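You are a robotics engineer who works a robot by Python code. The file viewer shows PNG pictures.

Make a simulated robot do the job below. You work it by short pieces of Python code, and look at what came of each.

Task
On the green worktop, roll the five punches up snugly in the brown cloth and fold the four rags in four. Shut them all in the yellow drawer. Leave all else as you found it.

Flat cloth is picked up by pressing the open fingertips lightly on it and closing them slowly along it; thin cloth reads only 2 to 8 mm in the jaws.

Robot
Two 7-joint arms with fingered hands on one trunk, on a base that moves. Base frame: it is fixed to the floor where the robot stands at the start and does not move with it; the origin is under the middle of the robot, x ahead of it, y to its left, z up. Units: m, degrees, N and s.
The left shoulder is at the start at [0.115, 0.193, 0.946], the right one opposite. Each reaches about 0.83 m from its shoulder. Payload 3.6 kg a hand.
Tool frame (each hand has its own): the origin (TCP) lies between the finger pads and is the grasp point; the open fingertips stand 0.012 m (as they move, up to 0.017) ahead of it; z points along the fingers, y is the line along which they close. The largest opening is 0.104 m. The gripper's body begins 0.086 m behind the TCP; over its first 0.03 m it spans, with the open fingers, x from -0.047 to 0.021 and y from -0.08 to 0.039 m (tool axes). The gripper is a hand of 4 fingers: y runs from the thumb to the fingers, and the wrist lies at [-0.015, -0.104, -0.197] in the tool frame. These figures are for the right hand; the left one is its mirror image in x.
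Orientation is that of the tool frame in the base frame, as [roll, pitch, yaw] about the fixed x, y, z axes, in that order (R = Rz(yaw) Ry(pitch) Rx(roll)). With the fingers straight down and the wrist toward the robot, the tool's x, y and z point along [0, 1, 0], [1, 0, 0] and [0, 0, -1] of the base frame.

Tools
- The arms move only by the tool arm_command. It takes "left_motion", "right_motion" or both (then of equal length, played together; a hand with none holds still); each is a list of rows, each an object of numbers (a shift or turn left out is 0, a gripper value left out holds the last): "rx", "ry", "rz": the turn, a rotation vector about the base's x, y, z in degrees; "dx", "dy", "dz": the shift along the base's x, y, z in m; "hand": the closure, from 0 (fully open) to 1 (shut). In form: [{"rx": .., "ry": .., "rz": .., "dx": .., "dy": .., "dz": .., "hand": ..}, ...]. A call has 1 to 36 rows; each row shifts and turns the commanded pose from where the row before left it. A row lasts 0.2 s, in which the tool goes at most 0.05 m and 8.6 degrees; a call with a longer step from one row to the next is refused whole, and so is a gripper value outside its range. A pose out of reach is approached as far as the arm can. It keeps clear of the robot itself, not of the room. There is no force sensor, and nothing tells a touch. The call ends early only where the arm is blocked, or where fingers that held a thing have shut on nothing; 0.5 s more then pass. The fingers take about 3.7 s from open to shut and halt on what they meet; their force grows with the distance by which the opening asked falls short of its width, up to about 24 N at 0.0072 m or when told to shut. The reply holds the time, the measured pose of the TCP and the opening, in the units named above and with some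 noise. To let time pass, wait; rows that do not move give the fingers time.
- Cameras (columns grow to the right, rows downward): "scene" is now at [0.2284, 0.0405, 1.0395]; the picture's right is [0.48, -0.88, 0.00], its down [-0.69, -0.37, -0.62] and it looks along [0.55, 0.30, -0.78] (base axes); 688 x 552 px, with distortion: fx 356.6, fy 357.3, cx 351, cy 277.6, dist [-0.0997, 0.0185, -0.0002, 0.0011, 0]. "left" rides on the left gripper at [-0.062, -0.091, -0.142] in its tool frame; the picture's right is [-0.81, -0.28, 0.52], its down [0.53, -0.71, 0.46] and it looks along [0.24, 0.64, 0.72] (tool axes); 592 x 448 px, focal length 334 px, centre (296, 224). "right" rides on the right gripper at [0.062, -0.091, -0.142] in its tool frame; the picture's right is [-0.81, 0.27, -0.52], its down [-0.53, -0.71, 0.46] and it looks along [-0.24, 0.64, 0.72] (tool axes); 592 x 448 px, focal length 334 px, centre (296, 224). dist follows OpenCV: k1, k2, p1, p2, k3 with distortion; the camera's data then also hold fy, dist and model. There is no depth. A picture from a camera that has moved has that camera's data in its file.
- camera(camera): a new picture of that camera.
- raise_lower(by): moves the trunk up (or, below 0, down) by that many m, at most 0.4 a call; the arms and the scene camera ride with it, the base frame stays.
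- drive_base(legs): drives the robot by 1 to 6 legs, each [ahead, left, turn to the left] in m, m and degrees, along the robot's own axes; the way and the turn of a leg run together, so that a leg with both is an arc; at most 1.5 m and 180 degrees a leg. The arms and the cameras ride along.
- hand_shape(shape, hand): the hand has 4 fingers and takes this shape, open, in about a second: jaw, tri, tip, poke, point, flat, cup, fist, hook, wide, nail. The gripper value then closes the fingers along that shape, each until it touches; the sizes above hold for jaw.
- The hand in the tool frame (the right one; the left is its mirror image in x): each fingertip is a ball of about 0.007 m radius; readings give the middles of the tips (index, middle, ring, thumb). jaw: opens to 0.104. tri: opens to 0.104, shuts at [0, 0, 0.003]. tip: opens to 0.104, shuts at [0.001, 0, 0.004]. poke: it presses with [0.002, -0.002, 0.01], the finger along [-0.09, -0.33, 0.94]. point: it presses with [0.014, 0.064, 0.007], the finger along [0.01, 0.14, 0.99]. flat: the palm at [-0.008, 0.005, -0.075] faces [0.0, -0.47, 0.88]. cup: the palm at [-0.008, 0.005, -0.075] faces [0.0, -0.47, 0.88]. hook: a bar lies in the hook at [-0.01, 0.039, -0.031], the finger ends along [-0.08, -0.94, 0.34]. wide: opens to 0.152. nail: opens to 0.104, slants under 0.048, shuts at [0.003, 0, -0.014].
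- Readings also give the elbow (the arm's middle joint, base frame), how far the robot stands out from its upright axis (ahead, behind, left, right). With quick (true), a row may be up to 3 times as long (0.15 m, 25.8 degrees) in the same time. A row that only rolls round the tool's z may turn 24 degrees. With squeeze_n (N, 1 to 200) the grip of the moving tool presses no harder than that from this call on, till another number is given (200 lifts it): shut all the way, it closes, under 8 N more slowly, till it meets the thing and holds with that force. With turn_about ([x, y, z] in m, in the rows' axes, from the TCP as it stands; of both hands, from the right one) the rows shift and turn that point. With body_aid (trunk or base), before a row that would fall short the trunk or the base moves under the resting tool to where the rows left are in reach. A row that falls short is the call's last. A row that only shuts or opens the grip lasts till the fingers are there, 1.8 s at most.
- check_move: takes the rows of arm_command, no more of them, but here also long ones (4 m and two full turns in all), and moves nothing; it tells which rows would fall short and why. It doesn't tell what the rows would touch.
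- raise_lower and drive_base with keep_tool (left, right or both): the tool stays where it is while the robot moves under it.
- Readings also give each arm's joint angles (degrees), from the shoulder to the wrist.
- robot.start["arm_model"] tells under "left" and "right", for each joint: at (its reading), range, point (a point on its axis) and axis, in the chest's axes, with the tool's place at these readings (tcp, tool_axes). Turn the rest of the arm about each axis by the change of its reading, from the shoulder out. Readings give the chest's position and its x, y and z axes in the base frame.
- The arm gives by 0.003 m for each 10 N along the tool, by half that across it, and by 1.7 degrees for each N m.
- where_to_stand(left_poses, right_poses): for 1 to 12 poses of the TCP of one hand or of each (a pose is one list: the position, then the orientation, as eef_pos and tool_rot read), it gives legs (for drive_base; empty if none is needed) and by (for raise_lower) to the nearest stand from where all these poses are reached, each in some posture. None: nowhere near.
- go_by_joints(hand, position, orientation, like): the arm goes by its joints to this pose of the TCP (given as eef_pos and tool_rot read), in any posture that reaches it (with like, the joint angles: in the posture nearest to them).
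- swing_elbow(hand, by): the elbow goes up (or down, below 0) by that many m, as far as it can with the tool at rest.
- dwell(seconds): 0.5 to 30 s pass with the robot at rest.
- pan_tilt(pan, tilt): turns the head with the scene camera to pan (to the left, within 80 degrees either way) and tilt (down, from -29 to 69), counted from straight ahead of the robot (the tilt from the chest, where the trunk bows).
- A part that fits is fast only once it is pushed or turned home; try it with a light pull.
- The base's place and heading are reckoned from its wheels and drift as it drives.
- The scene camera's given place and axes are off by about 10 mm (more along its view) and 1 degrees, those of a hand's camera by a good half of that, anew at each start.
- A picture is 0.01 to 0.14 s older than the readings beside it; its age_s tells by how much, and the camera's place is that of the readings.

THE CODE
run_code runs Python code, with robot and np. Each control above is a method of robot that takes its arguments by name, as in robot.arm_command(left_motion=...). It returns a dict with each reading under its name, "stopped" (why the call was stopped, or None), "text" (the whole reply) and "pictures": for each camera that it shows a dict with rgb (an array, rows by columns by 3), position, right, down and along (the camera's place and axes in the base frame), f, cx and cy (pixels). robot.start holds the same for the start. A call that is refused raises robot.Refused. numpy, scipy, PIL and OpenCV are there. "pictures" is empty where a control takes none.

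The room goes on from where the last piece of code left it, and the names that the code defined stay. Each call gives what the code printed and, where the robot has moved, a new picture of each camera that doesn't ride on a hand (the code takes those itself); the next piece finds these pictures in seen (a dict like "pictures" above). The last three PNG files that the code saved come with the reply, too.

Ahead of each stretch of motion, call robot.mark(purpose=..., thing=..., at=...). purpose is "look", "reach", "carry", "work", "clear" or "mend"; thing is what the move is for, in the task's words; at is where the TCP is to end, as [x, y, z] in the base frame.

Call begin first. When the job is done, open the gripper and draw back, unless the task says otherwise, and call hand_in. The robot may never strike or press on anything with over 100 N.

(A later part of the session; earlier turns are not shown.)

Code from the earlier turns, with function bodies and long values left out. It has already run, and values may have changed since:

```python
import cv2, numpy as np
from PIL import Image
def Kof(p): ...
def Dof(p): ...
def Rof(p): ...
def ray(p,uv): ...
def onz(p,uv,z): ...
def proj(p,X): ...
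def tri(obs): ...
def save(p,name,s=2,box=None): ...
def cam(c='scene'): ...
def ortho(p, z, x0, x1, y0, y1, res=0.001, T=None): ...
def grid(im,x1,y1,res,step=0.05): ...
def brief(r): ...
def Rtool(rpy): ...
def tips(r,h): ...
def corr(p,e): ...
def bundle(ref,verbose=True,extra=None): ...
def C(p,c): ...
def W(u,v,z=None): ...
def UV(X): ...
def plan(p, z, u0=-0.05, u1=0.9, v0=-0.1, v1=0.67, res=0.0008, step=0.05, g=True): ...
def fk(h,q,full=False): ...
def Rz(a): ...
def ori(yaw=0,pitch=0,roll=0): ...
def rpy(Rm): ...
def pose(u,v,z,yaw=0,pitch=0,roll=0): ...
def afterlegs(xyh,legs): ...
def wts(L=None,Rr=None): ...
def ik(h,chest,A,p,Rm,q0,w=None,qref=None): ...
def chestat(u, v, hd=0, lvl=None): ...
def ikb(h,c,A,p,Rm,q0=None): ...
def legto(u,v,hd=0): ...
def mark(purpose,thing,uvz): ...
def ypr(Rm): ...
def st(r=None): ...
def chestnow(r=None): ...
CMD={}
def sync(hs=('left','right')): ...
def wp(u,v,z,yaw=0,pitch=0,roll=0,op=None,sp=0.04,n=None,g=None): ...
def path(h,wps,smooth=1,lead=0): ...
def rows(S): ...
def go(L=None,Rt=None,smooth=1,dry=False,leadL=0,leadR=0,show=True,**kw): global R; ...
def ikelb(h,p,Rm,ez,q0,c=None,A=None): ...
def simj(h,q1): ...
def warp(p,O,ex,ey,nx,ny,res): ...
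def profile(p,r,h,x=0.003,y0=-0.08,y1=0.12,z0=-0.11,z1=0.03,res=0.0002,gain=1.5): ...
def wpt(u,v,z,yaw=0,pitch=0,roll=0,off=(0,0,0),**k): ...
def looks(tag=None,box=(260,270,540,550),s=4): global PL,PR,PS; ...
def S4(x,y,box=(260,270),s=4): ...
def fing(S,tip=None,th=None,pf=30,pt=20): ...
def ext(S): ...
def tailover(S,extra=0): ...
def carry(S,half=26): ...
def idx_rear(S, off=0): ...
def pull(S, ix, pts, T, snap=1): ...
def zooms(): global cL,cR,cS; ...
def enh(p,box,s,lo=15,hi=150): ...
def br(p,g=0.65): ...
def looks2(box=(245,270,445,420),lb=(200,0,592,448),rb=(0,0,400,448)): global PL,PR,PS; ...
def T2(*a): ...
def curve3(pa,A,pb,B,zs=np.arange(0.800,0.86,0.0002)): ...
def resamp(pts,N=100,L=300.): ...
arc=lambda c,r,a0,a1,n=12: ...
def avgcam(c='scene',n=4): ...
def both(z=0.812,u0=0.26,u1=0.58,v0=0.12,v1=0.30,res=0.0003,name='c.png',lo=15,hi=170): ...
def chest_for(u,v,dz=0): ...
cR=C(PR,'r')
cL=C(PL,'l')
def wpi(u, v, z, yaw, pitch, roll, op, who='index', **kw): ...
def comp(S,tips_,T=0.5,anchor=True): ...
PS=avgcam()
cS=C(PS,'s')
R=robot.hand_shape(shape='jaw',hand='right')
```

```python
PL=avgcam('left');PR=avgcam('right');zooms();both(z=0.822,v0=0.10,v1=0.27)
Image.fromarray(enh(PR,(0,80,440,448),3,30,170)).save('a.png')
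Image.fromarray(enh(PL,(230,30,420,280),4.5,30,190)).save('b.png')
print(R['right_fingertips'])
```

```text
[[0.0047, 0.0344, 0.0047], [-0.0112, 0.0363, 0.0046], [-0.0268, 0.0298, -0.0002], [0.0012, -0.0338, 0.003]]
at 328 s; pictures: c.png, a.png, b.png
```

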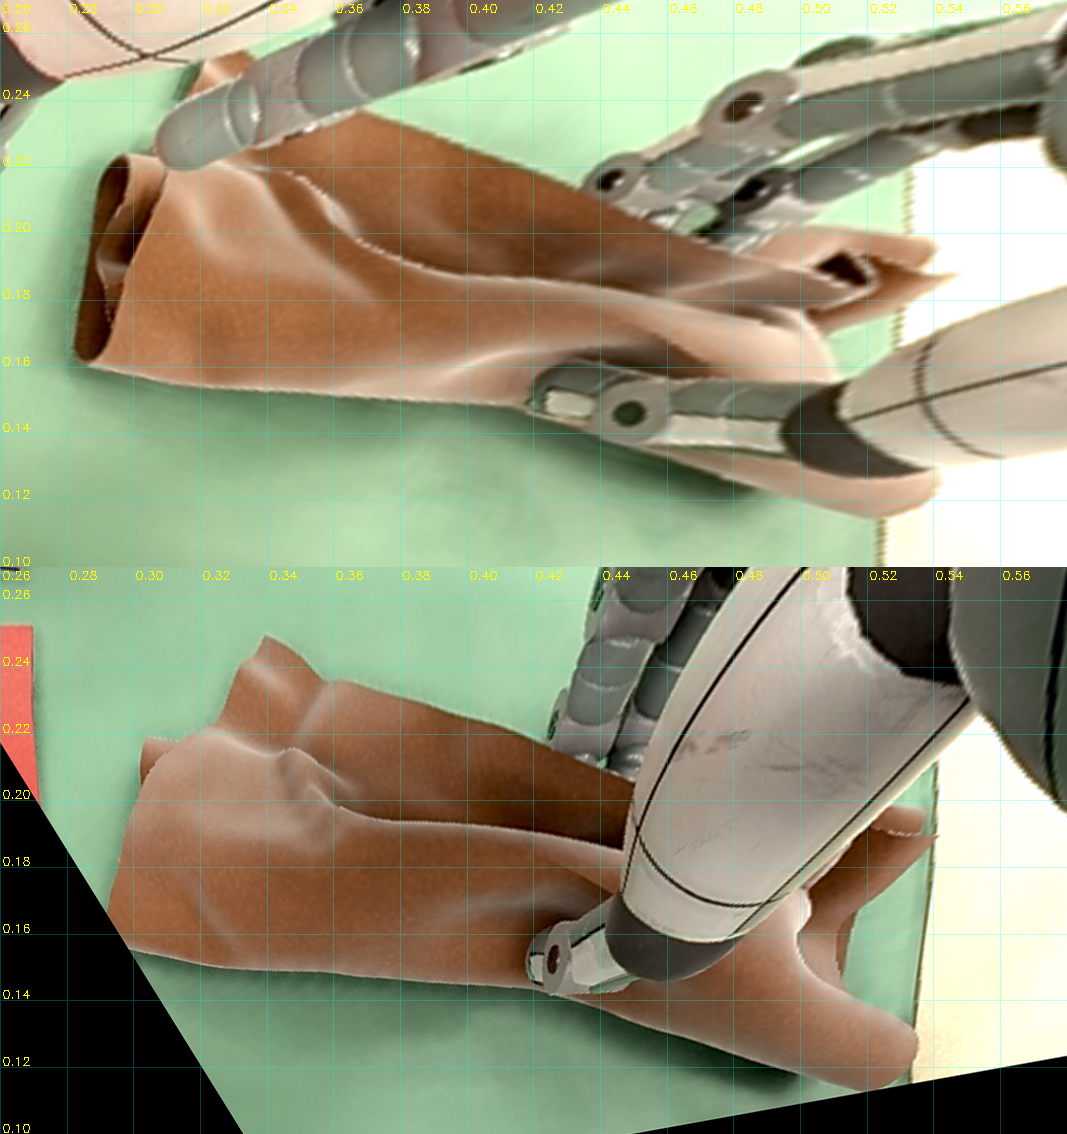

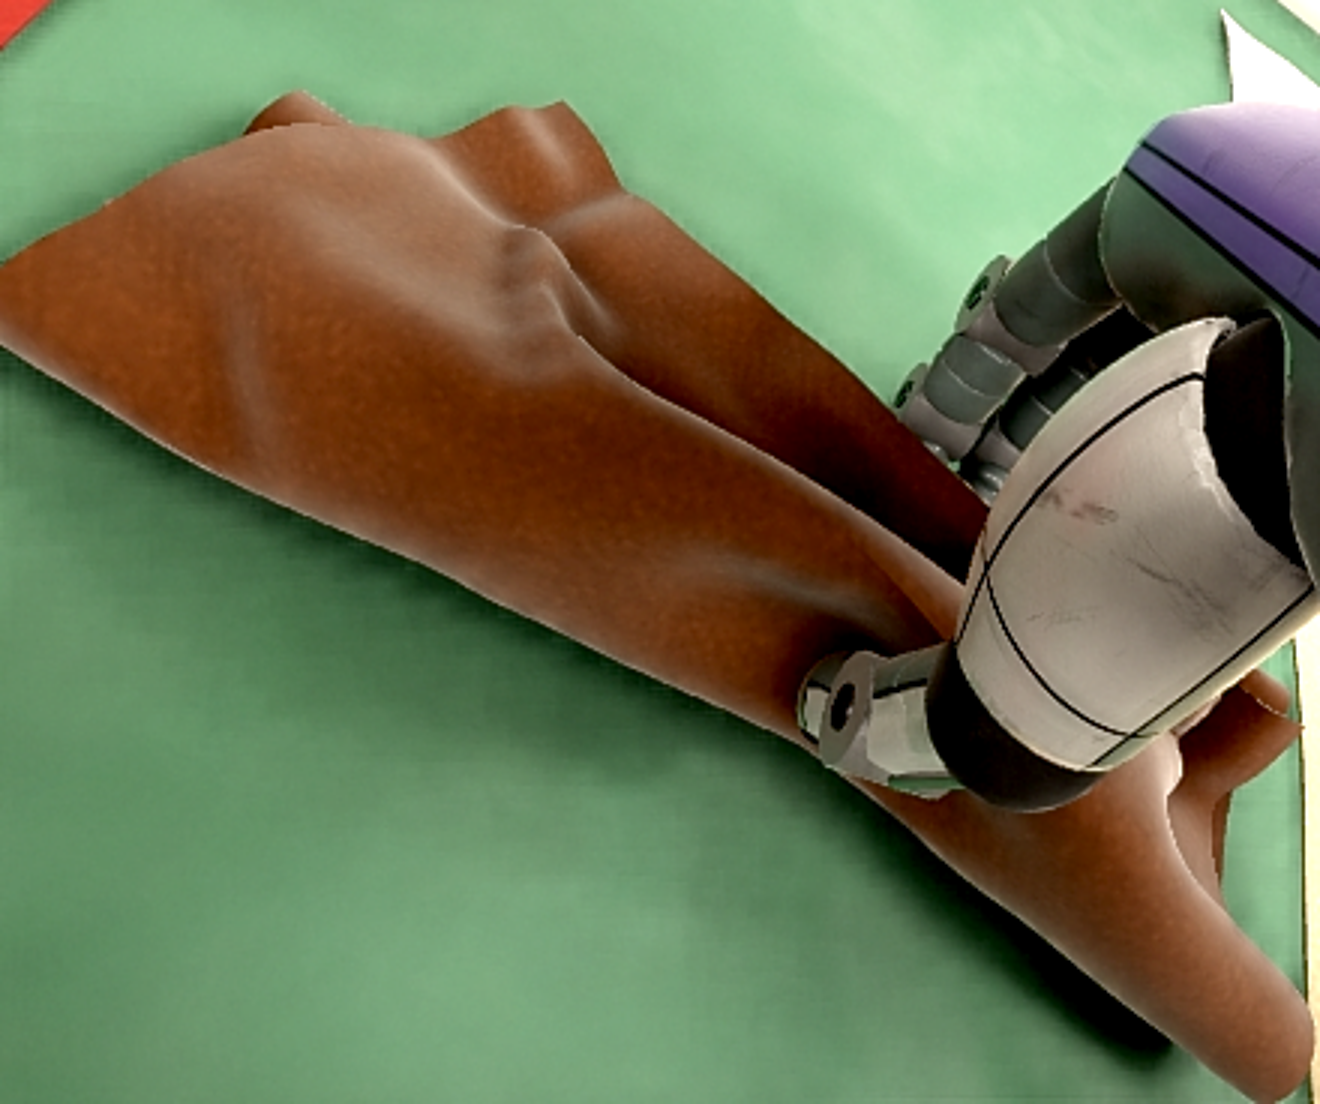

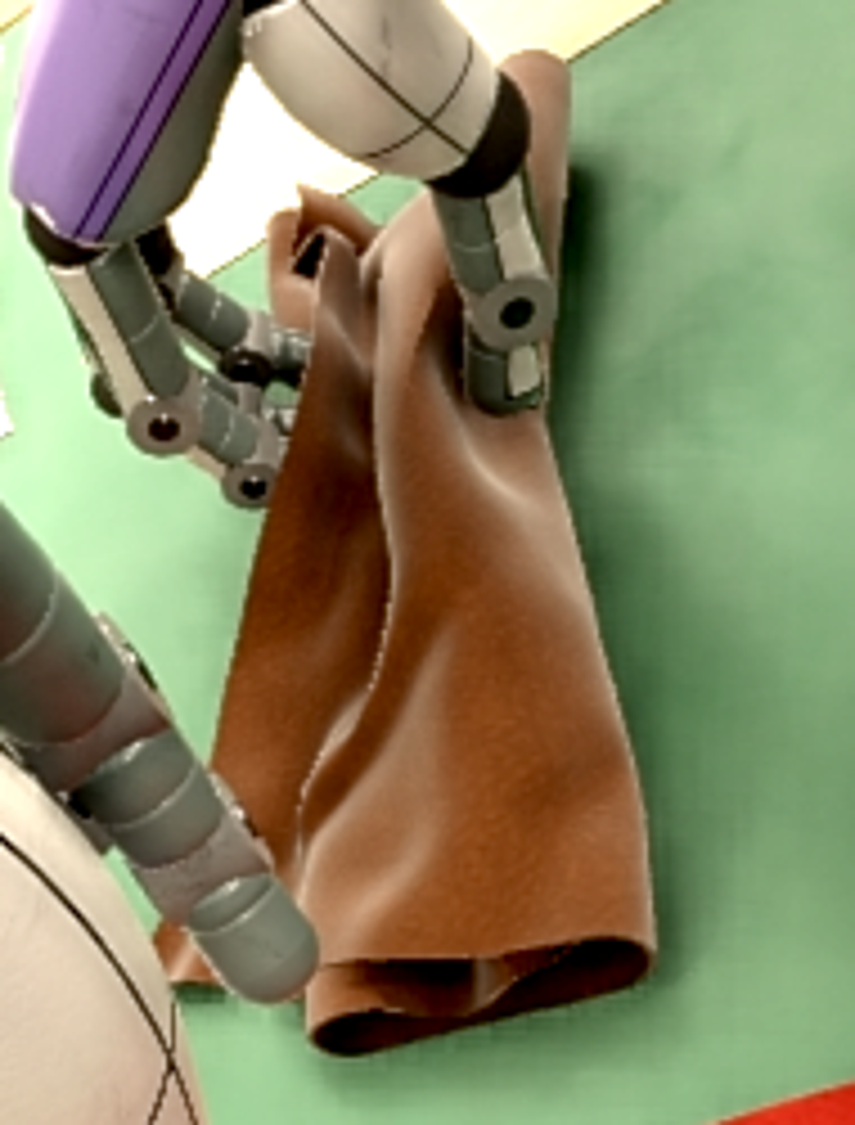

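```python
import inspect
looks2(lb=(0,0,592,448),rb=(0,0,592,448))
save(br(PS),'c.png',2)
```

```text
at 328 s; pictures: a.png, b.png, c.png
```

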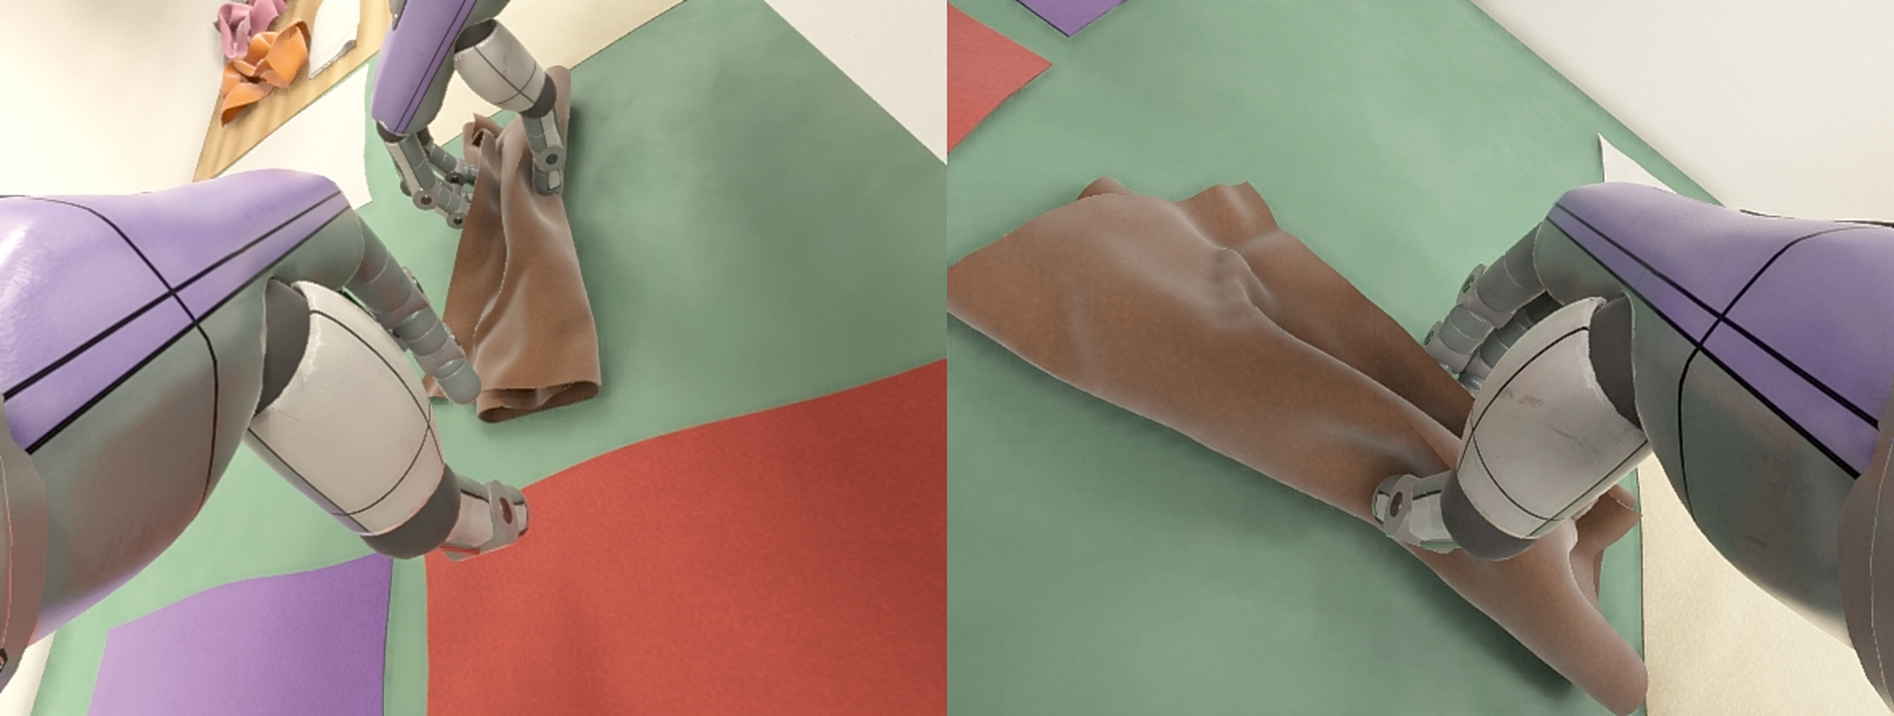

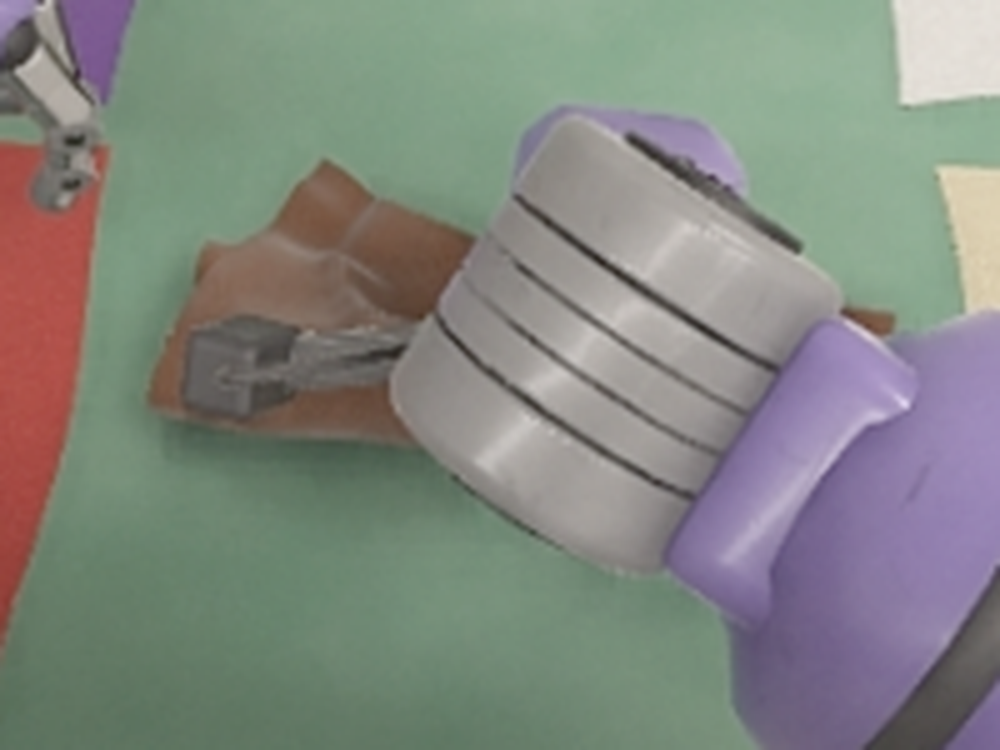

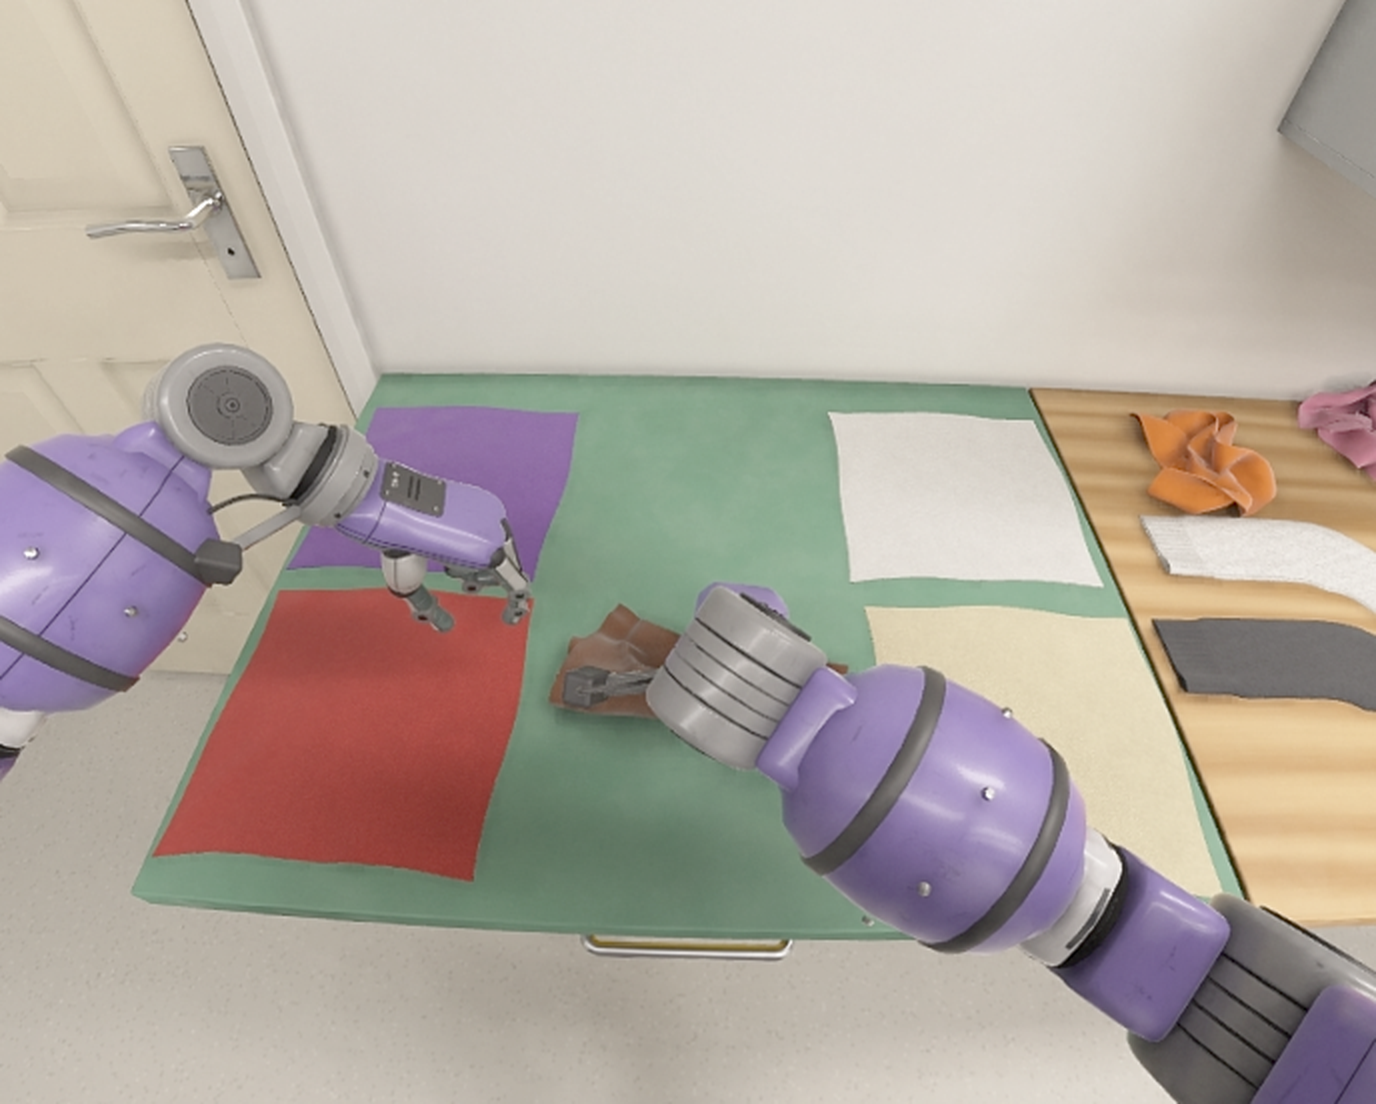

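```python
PL=avgcam('left',4);PR=avgcam('right',4);zooms()
Image.fromarray(enh(PL,(220,30,400,280),5,20,200)).save('a.png')
Image.fromarray(enh(PR,(0,90,470,448),3,20,170)).save('b.png')
R=R; print(robot.camera(camera='scene')['text'][:600])
```

```text
taken
at 328 s; pictures: a.png, b.png
```

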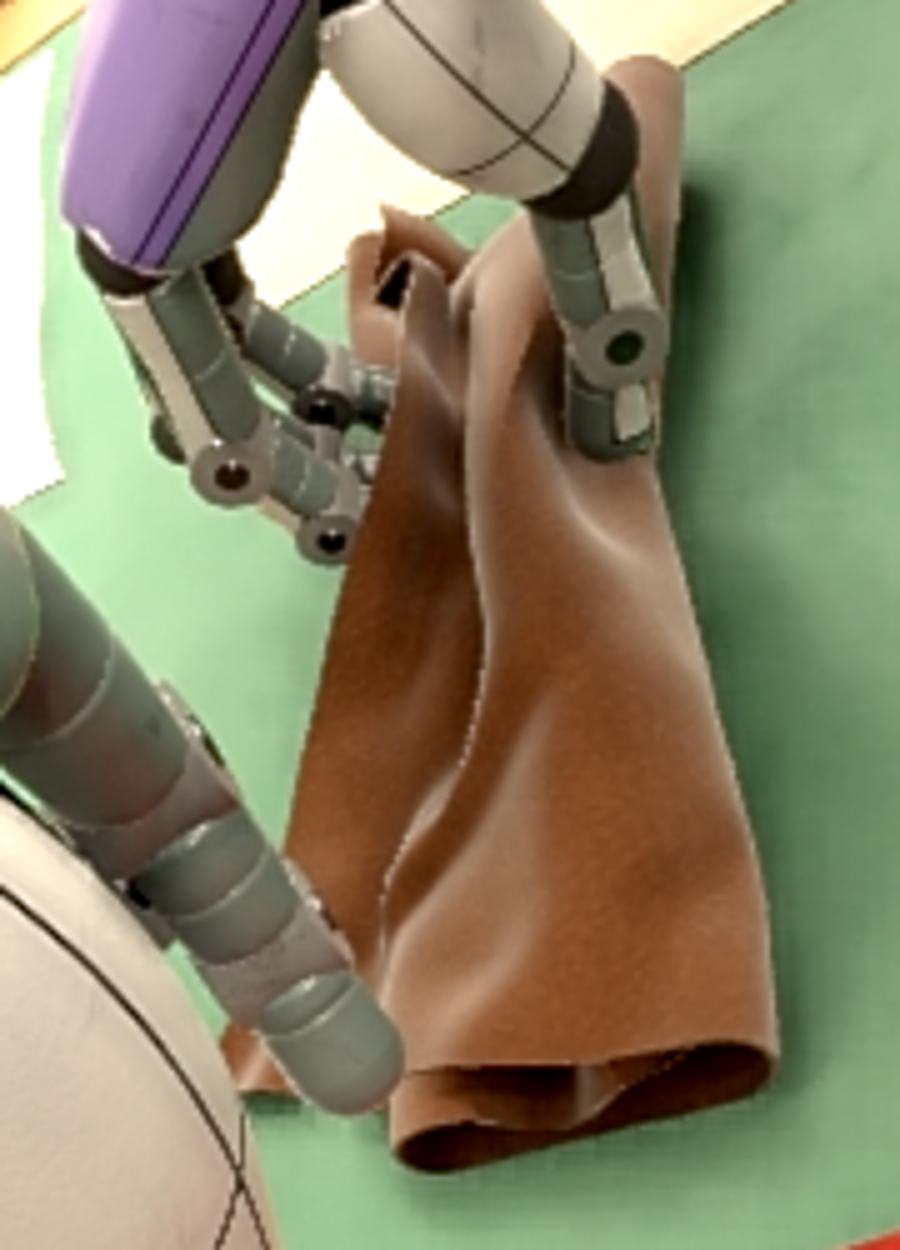

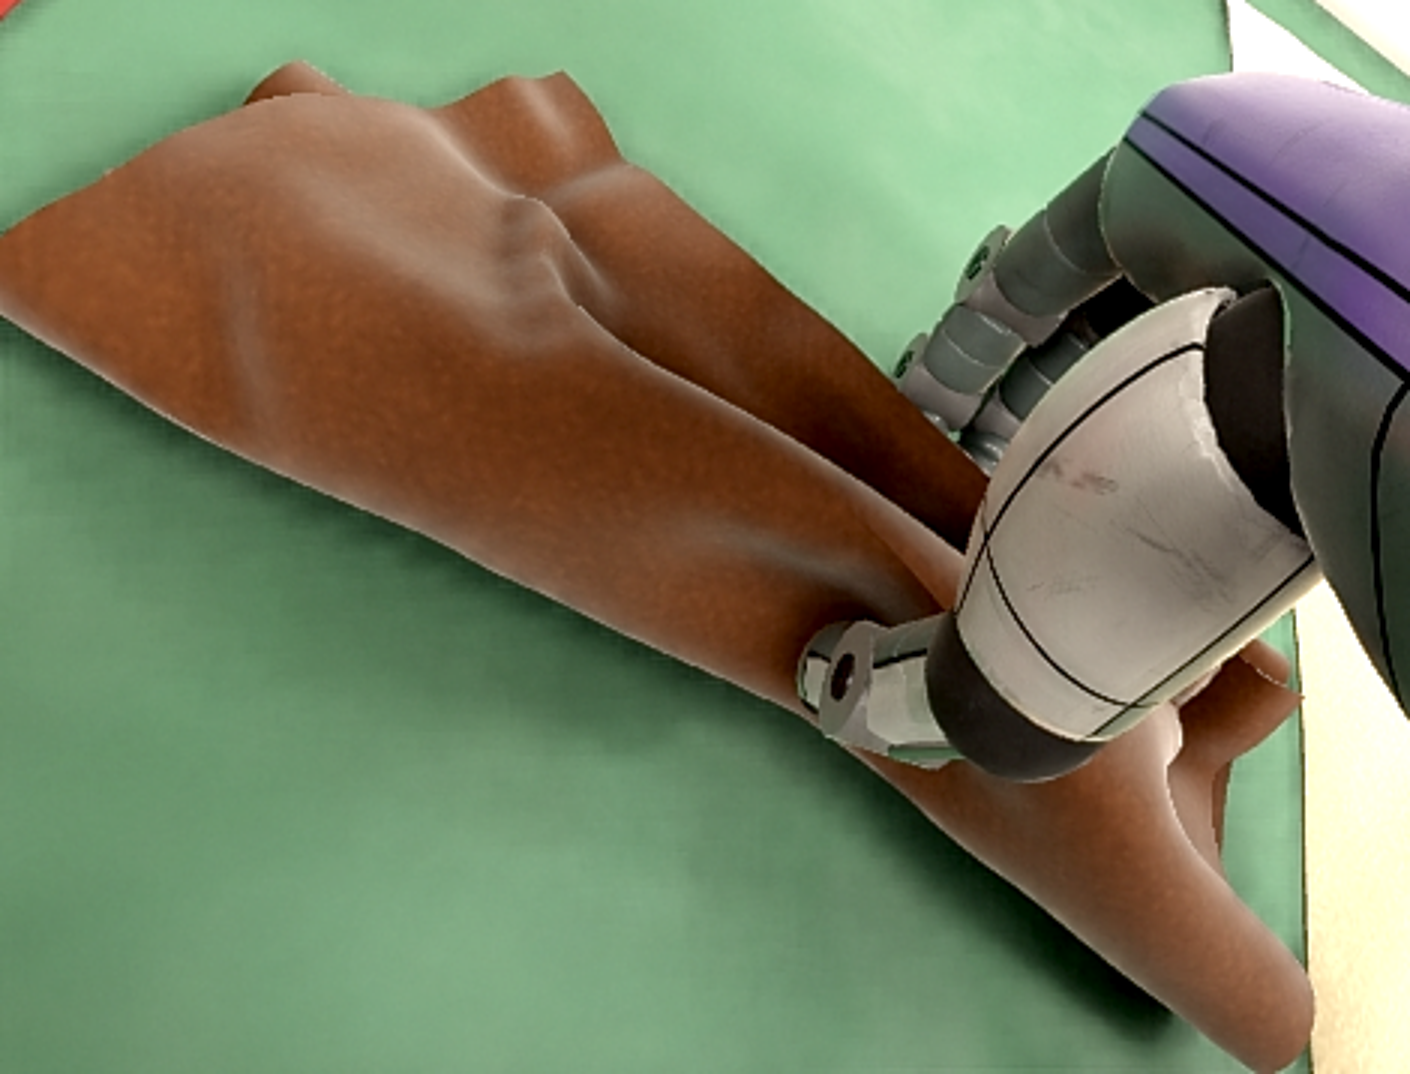

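```python
import sim2d
mark('work','gather the five punches in the brown cloth',(0.429,0.172,0.834))
go(Rt=[wp(0.429,0.172,0.834,-7,0.5,g=1,n=4),wp(0.429,0.172,0.834,-7,0.5,g=1,n=2)],squeeze_n=9)
print(R['right_fingertips'])
PL=avgcam('left',2);PR=avgcam('right',2);zooms()
Image.fromarray(enh(PL,(220,10,400,280),4,20,200)).save('a.png')
Image.fromarray(enh(PR,(0,90,470,448),2.4,20,170)).save('b.png')
```

```text
left uvz [0.2441 0.1899 0.8908] ypr [-79.9  -0.2  -0.2] open 0.0357 tip q [ 54.  38. -30.  92.  77. -81. -53.] elb [ 0.03 -0.08  1.04]
right uvz [0.4295 0.1716 0.8343] ypr [-7.2  0.6 -0.2] open 0.0159 jaw q [ 47.  18. -55. 107.  -2. -90.  63.] elb [ 0.67 -0.09  0.98]
t 329.3 base [ 0.4035 -0.287 ] 0.3 chest [ 0.4064 -0.257   1.2489]
 err right [ 0.5 -0.4  0.3] tips z [0.824  0.8248 0.8279 0.8269]
[[0.0061, 0.0133, 0.0035], [-0.0106, 0.0119, 0.0026], [-0.0275, 0.0118, -0.0006], [0.0009, -0.0068, 0.0003]]
at 330 s; pictures: scene, a.png, b.png
```

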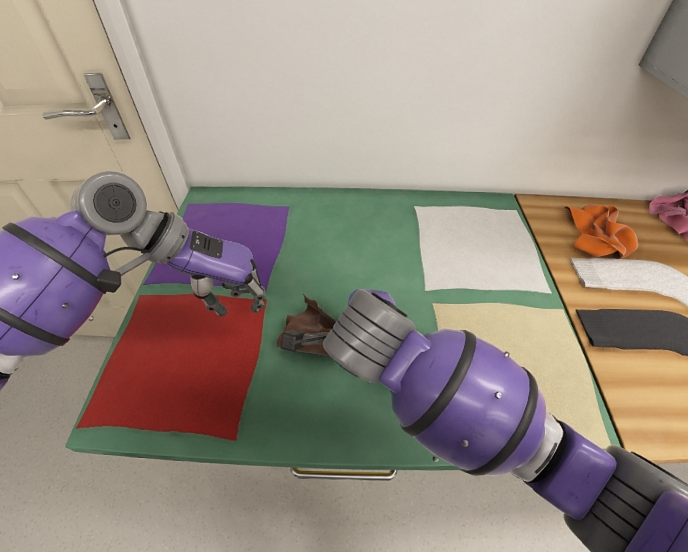

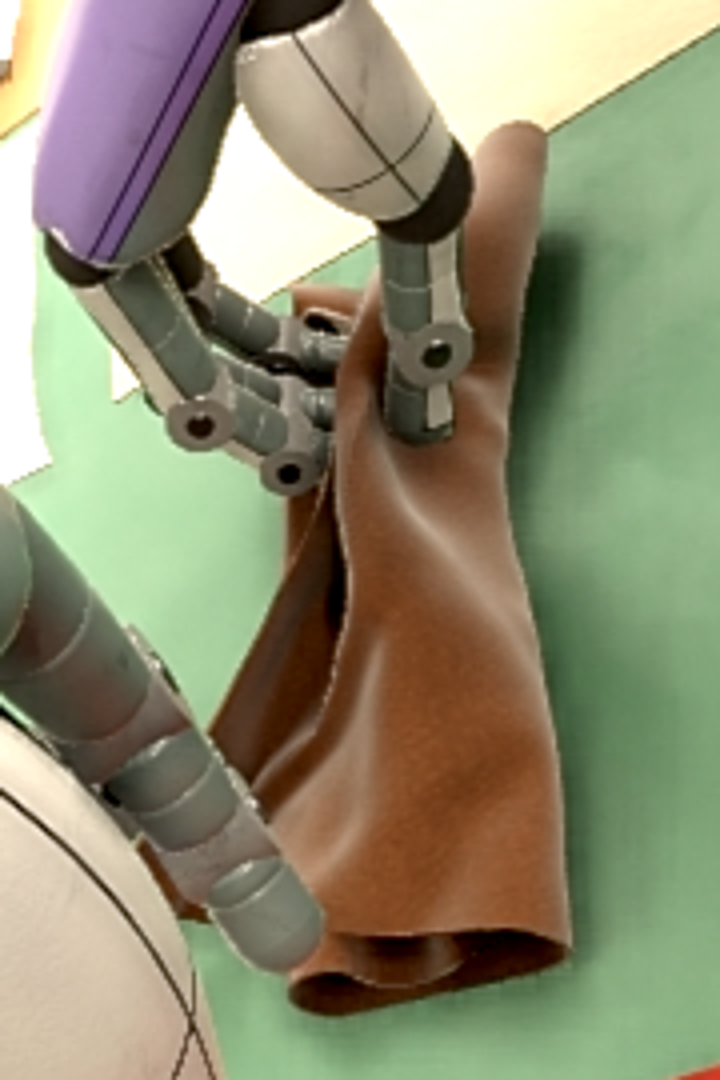

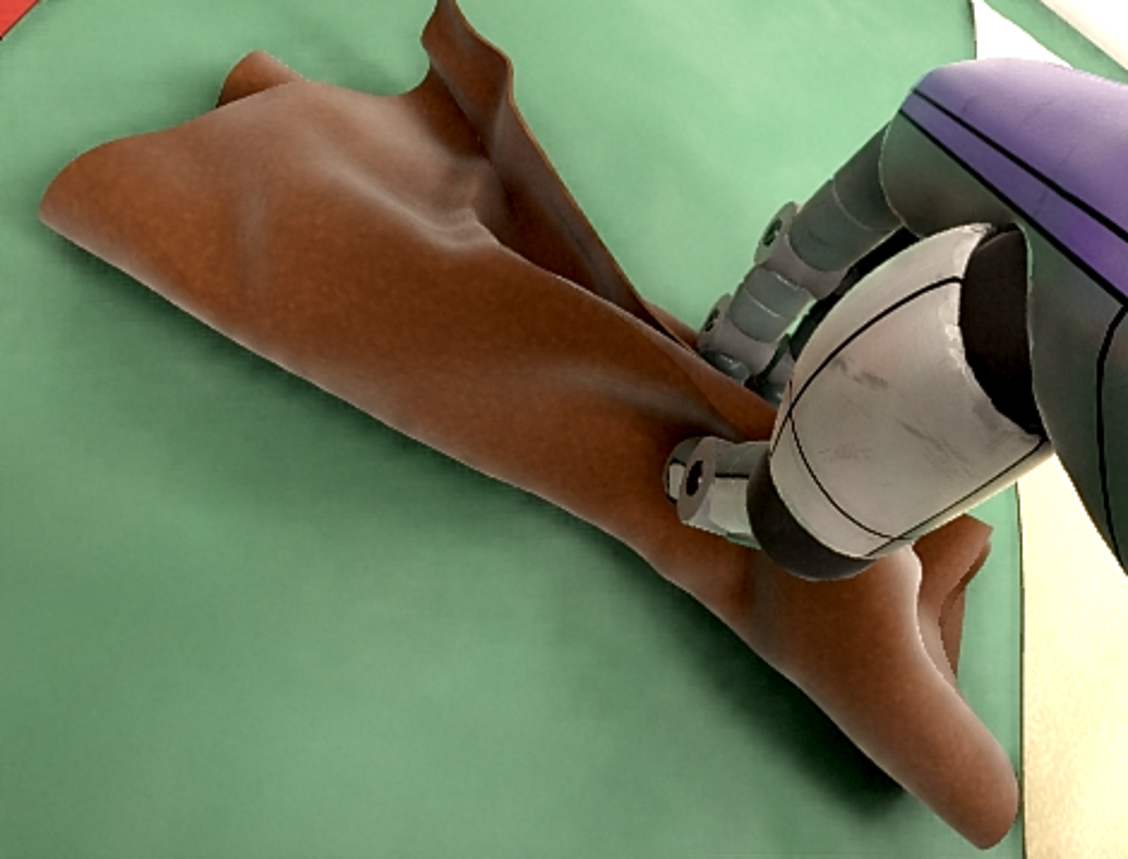

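```python
PS=avgcam('scene',2);zooms()
both(z=0.81,u0=0.26,u1=0.58,v0=0.09,v1=0.28)
for z in (0.808,0.815,0.822):
    print(z,'L front',[np.round(UV(onz(cL,(220+x/4,10+y/4),z))[:2],3) for x,y in [(568,945),(545,650),(510,500),(522,330),(546,150)]])
    print(z,'L rear',[np.round(UV(onz(cL,(220+x/4,10+y/4),z))[:2],3) for x,y in [(288,990),(285,560),(287,500),(292,295)]])
    print(z,'R front',[np.round(UV(onz(cR,(x/2.4,90+y/2.4),z))[:2],3) for x,y in [(42,215),(250,350),(500,482),(630,545),(800,690),(985,848)]])
print(UV(cL['position']),UV(cR['position']))
save(br(PS),'b.png',5,(245,270,445,420))
```

```text
0.808 L front [array([[0.295, 0.174, 0.808]]), array([[0.367, 0.161, 0.808]]), array([[0.416, 0.157, 0.808]]), array([[0.473, 0.14 , 0.808]]), array([[0.541, 0.115, 0.808]])]
0.808 L rear [array([[0.311, 0.237, 0.808]]), array([[0.439, 0.219, 0.808]]), array([[0.461, 0.215, 0.808]]), array([[0.55 , 0.2  , 0.808]])]
0.808 R front [array([[0.292, 0.174, 0.808]]), array([[0.335, 0.165, 0.808]]), array([[0.392, 0.158, 0.808]]), array([[0.426, 0.155, 0.808]]), array([[0.477, 0.137, 0.808]]), array([[0.537, 0.116, 0.808]])]
0.815 L front [array([[0.291, 0.173, 0.815]]), array([[0.36 , 0.159, 0.815]]), array([[0.408, 0.156, 0.815]]), array([[0.463, 0.139, 0.815]]), array([[0.529, 0.115, 0.815]])]
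0.815 L rear [array([[0.306, 0.233, 0.815]]), array([[0.43 , 0.216, 0.815]]), array([[0.452, 0.212, 0.815]]), array([[0.538, 0.198, 0.815]])]
0.815 R front [array([[0.295, 0.17 , 0.815]]), array([[0.336, 0.161, 0.815]]), array([[0.391, 0.155, 0.815]]), array([[0.423, 0.152, 0.815]]), array([[0.472, 0.135, 0.815]]), array([[0.529, 0.114, 0.815]])]
0.822 L front [array([[0.286, 0.171, 0.822]]), array([[0.354, 0.158, 0.822]]), array([[0.4  , 0.155, 0.822]]), array([[0.453, 0.138, 0.822]]), array([[0.517, 0.115, 0.822]])]
0.822 L rear [array([[0.302, 0.229, 0.822]]), array([[0.421, 0.213, 0.822]]), array([[0.442, 0.209, 0.822]]), array([[0.525, 0.195, 0.822]])]
0.822 R front [array([[0.297, 0.167, 0.822]]), array([[0.337, 0.158, 0.822]]), array([[0.389, 0.152, 0.822]]), array([[0.42 , 0.149, 0.822]]), array([[0.467, 0.133, 0.822]]), array([[0.522, 0.113, 0.822]])]
[0.1621 0.119  1.0307] [0.3578 0.0842 0.976 ]
at 330 s; pictures: c.png, b.png
```

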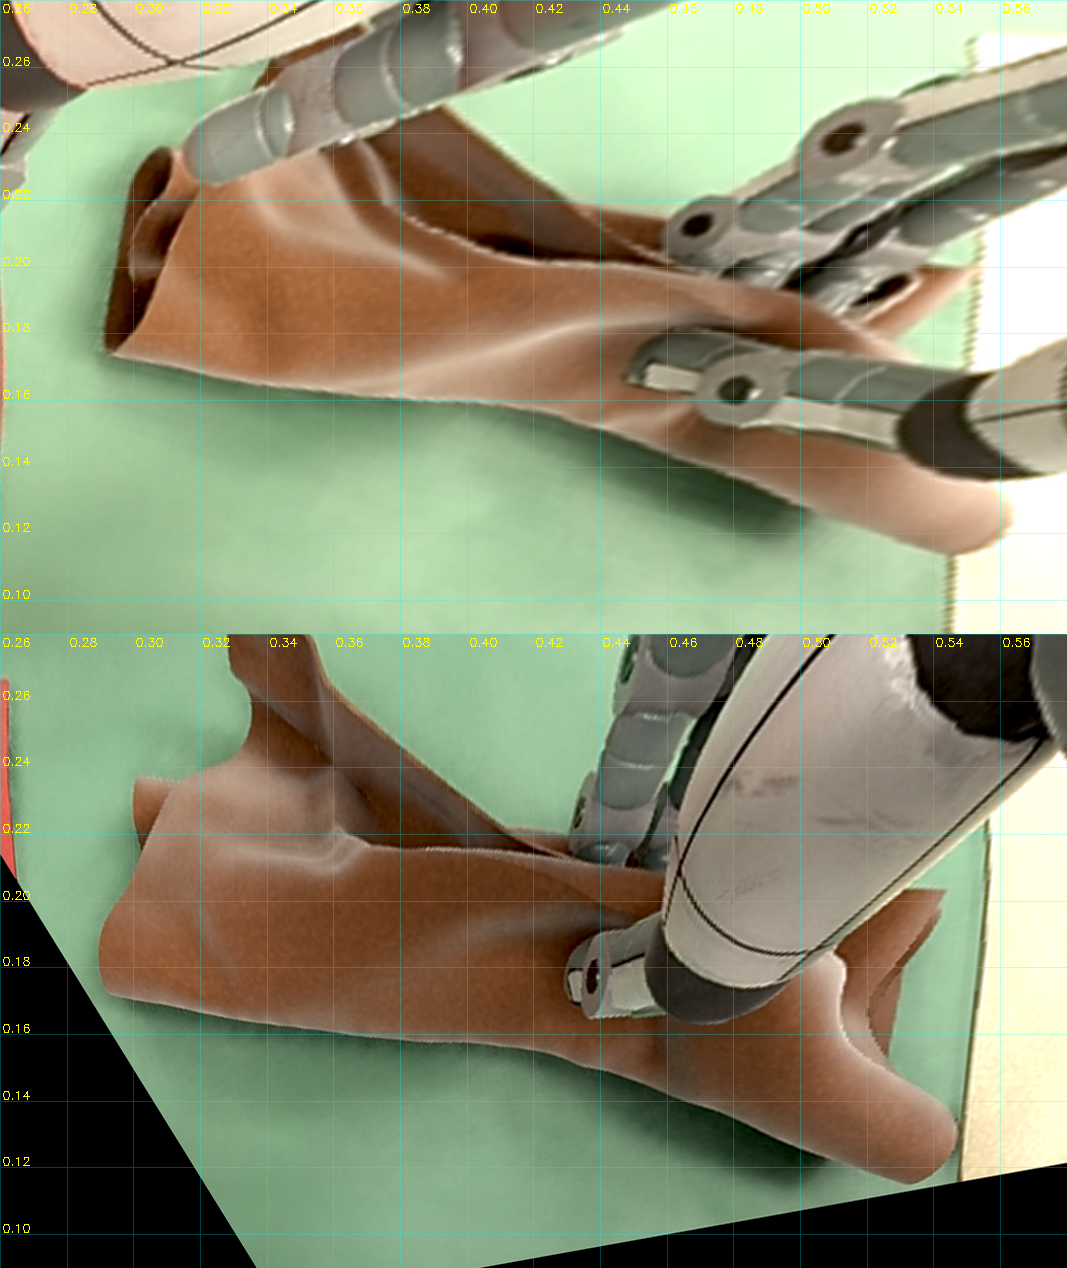

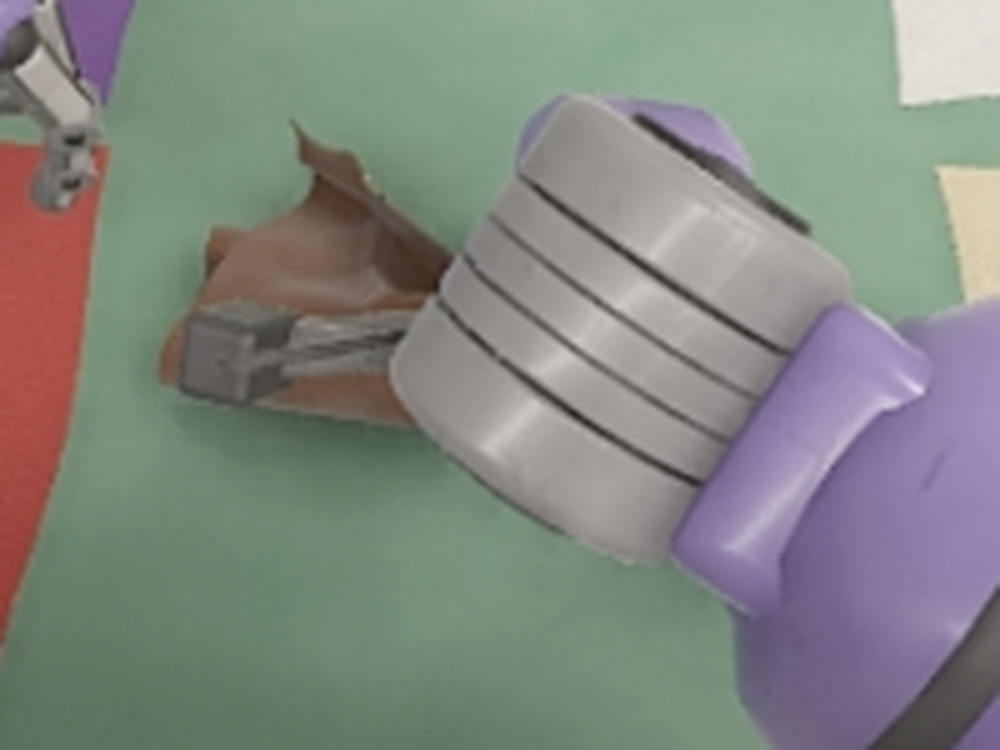

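```python
mark('work','gather the five punches in the brown cloth',(0.425,0.172,0.876))
go(Rt=[wp(0.429,0.176,0.858,-5,0.5,g=1,n=5),wp(0.426,0.174,0.876,-1,0.5,g=1,n=4)],squeeze_n=12)
print(R['right_fingertips'])
PL=avgcam('left',1);PR=avgcam('right',1);zooms()
Image.fromarray(enh(PL,(200,0,420,300),3.5,20,200)).save('a.png')
Image.fromarray(enh(PR,(0,60,500,448),2.4,20,170)).save('b.png')
```

```text
left uvz [0.2441 0.1902 0.8907] ypr [-79.9  -0.2  -0.2] open 0.0357 tip q [ 54.  38. -30.  92.  77. -81. -53.] elb [ 0.03 -0.08  1.04]
right uvz [0.4268 0.174  0.8755] ypr [-1.3  0.5  0.1] open 0.0058 jaw q [ 50.  19. -53. 112.   4. -93.  57.] elb [ 0.68 -0.07  0.99]
t 331.8 base [ 0.4035 -0.287 ] 0.3 chest [ 0.4063 -0.2566  1.2489]
 err right [ 0.8 -0.  -0.5] tips z [0.8652 0.8655 0.868  0.8681]
[[0.0064, 0.0107, 0.0034], [-0.0113, 0.008, 0.0031], [-0.0279, 0.0048, 0.0006], [0.0012, -0.0051, 0.0004]]
at 332 s; pictures: scene, a.png, b.png
```

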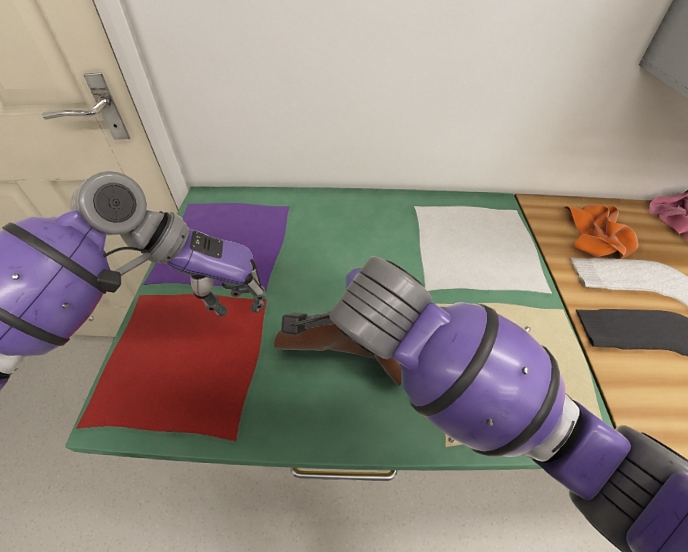

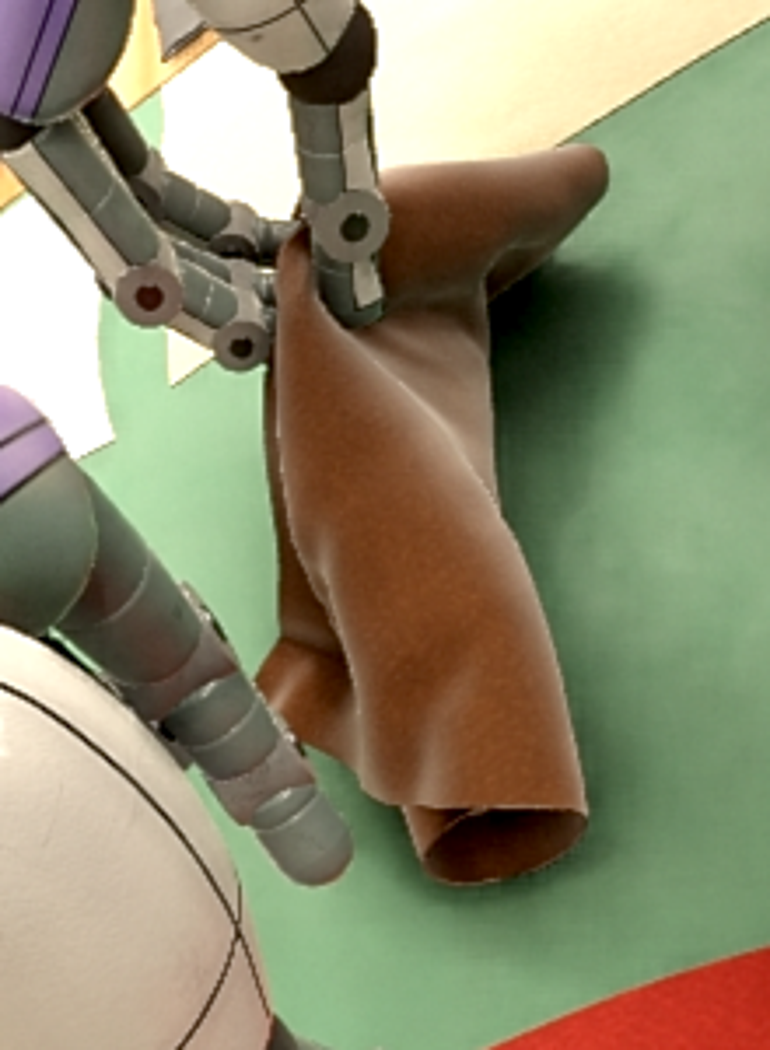

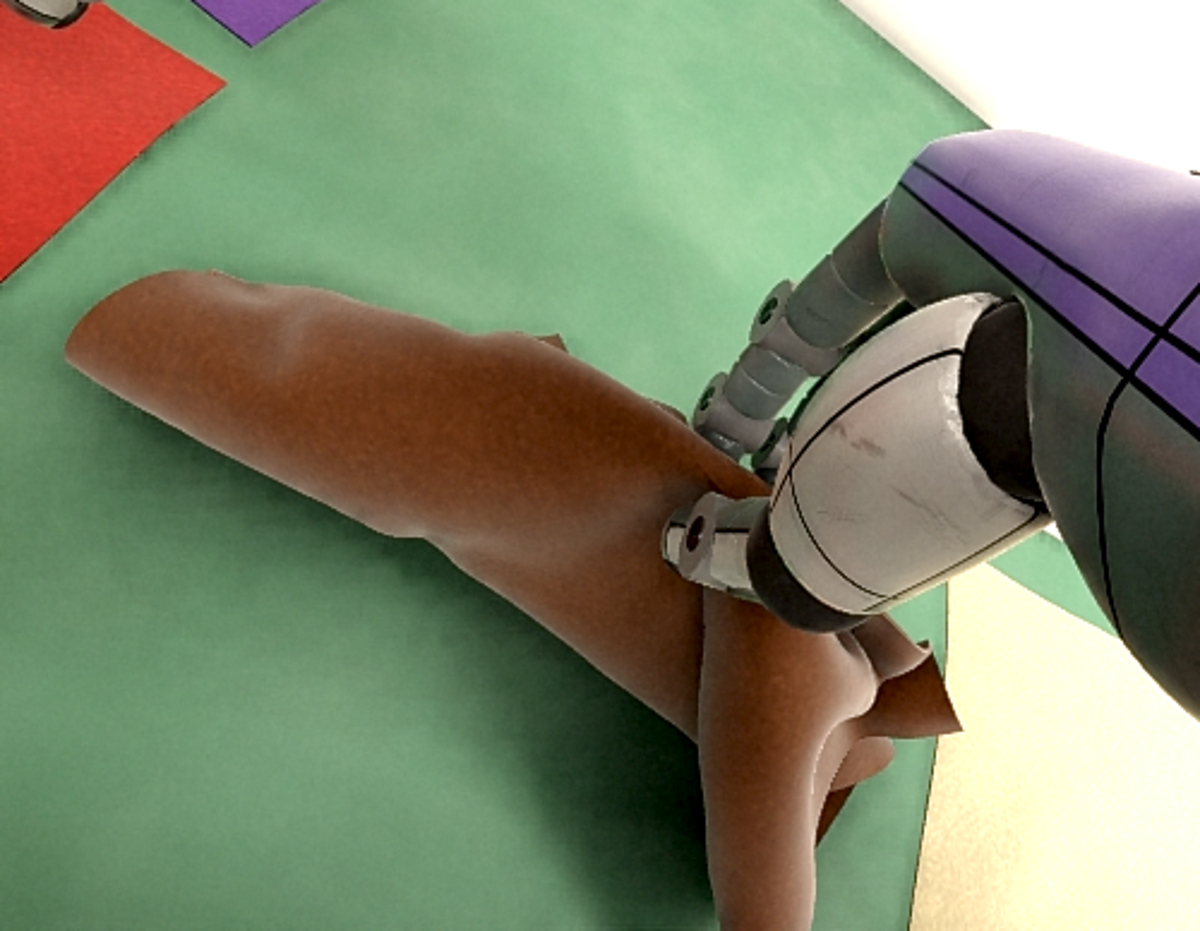

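```python
PS=cam('scene');PL=cam('left');PR=cam('right');zooms()
save(br(PS),'b.png',5,(245,270,445,420))
Image.fromarray(enh(PR,(200,200,500,448),4,10,150)).save('a.png')
print('wing',np.round(UV(tri([(cL,(200+600/3.5,160/3.5)),(cS,(399,383))])[0] if False else 0),3) if False else '')
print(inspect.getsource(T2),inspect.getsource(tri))
for z in (0.81,0.825,0.84):
    print(z,'wing L',np.round(UV(onz(cL,(200+603/3.5,165/3.5),z)),3),'S',np.round(UV(onz(cS,(400,384),z)),3))
    print(z,'L front',[np.round(UV(onz(cL,(200+x/3.5,y/3.5),z))[0,:2],3) for x,y in [(588,820),(497,500),(488,300)]],'rear',[np.round(UV(onz(cL,(200+x/3.5,y/3.5),z))[0,:2],3) for x,y in [(420,860),(278,600),(266,390)]])
    print(z,'R front',[np.round(UV(onz(cR,(x/2.4,60+y/2.4),z))[0,:2],3) for x,y in [(66,355),(400,537),(500,598),(695,742)]])
```

```text
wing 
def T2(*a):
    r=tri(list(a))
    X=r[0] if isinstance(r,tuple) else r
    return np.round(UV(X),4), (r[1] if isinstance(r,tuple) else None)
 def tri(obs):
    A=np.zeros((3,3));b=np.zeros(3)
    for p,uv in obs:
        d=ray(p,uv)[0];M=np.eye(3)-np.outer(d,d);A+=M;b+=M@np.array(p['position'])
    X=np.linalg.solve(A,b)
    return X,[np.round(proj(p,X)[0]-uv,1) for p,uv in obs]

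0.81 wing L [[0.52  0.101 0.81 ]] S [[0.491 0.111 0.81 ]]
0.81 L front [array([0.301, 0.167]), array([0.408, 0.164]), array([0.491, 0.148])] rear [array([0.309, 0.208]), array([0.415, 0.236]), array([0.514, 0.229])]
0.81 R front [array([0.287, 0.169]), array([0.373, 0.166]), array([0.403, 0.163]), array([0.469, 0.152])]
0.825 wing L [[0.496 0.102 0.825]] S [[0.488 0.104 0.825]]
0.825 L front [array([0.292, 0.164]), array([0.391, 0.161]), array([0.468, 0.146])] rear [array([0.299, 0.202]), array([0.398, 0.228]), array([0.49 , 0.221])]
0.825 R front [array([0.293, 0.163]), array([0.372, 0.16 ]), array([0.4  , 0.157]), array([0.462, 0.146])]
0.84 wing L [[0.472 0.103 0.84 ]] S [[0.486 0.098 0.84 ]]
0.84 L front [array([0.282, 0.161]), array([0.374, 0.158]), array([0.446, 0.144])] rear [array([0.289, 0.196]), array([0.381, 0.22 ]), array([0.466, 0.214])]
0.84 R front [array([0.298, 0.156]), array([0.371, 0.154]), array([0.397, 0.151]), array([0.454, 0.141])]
at 332 s; pictures: b.png, a.png
```

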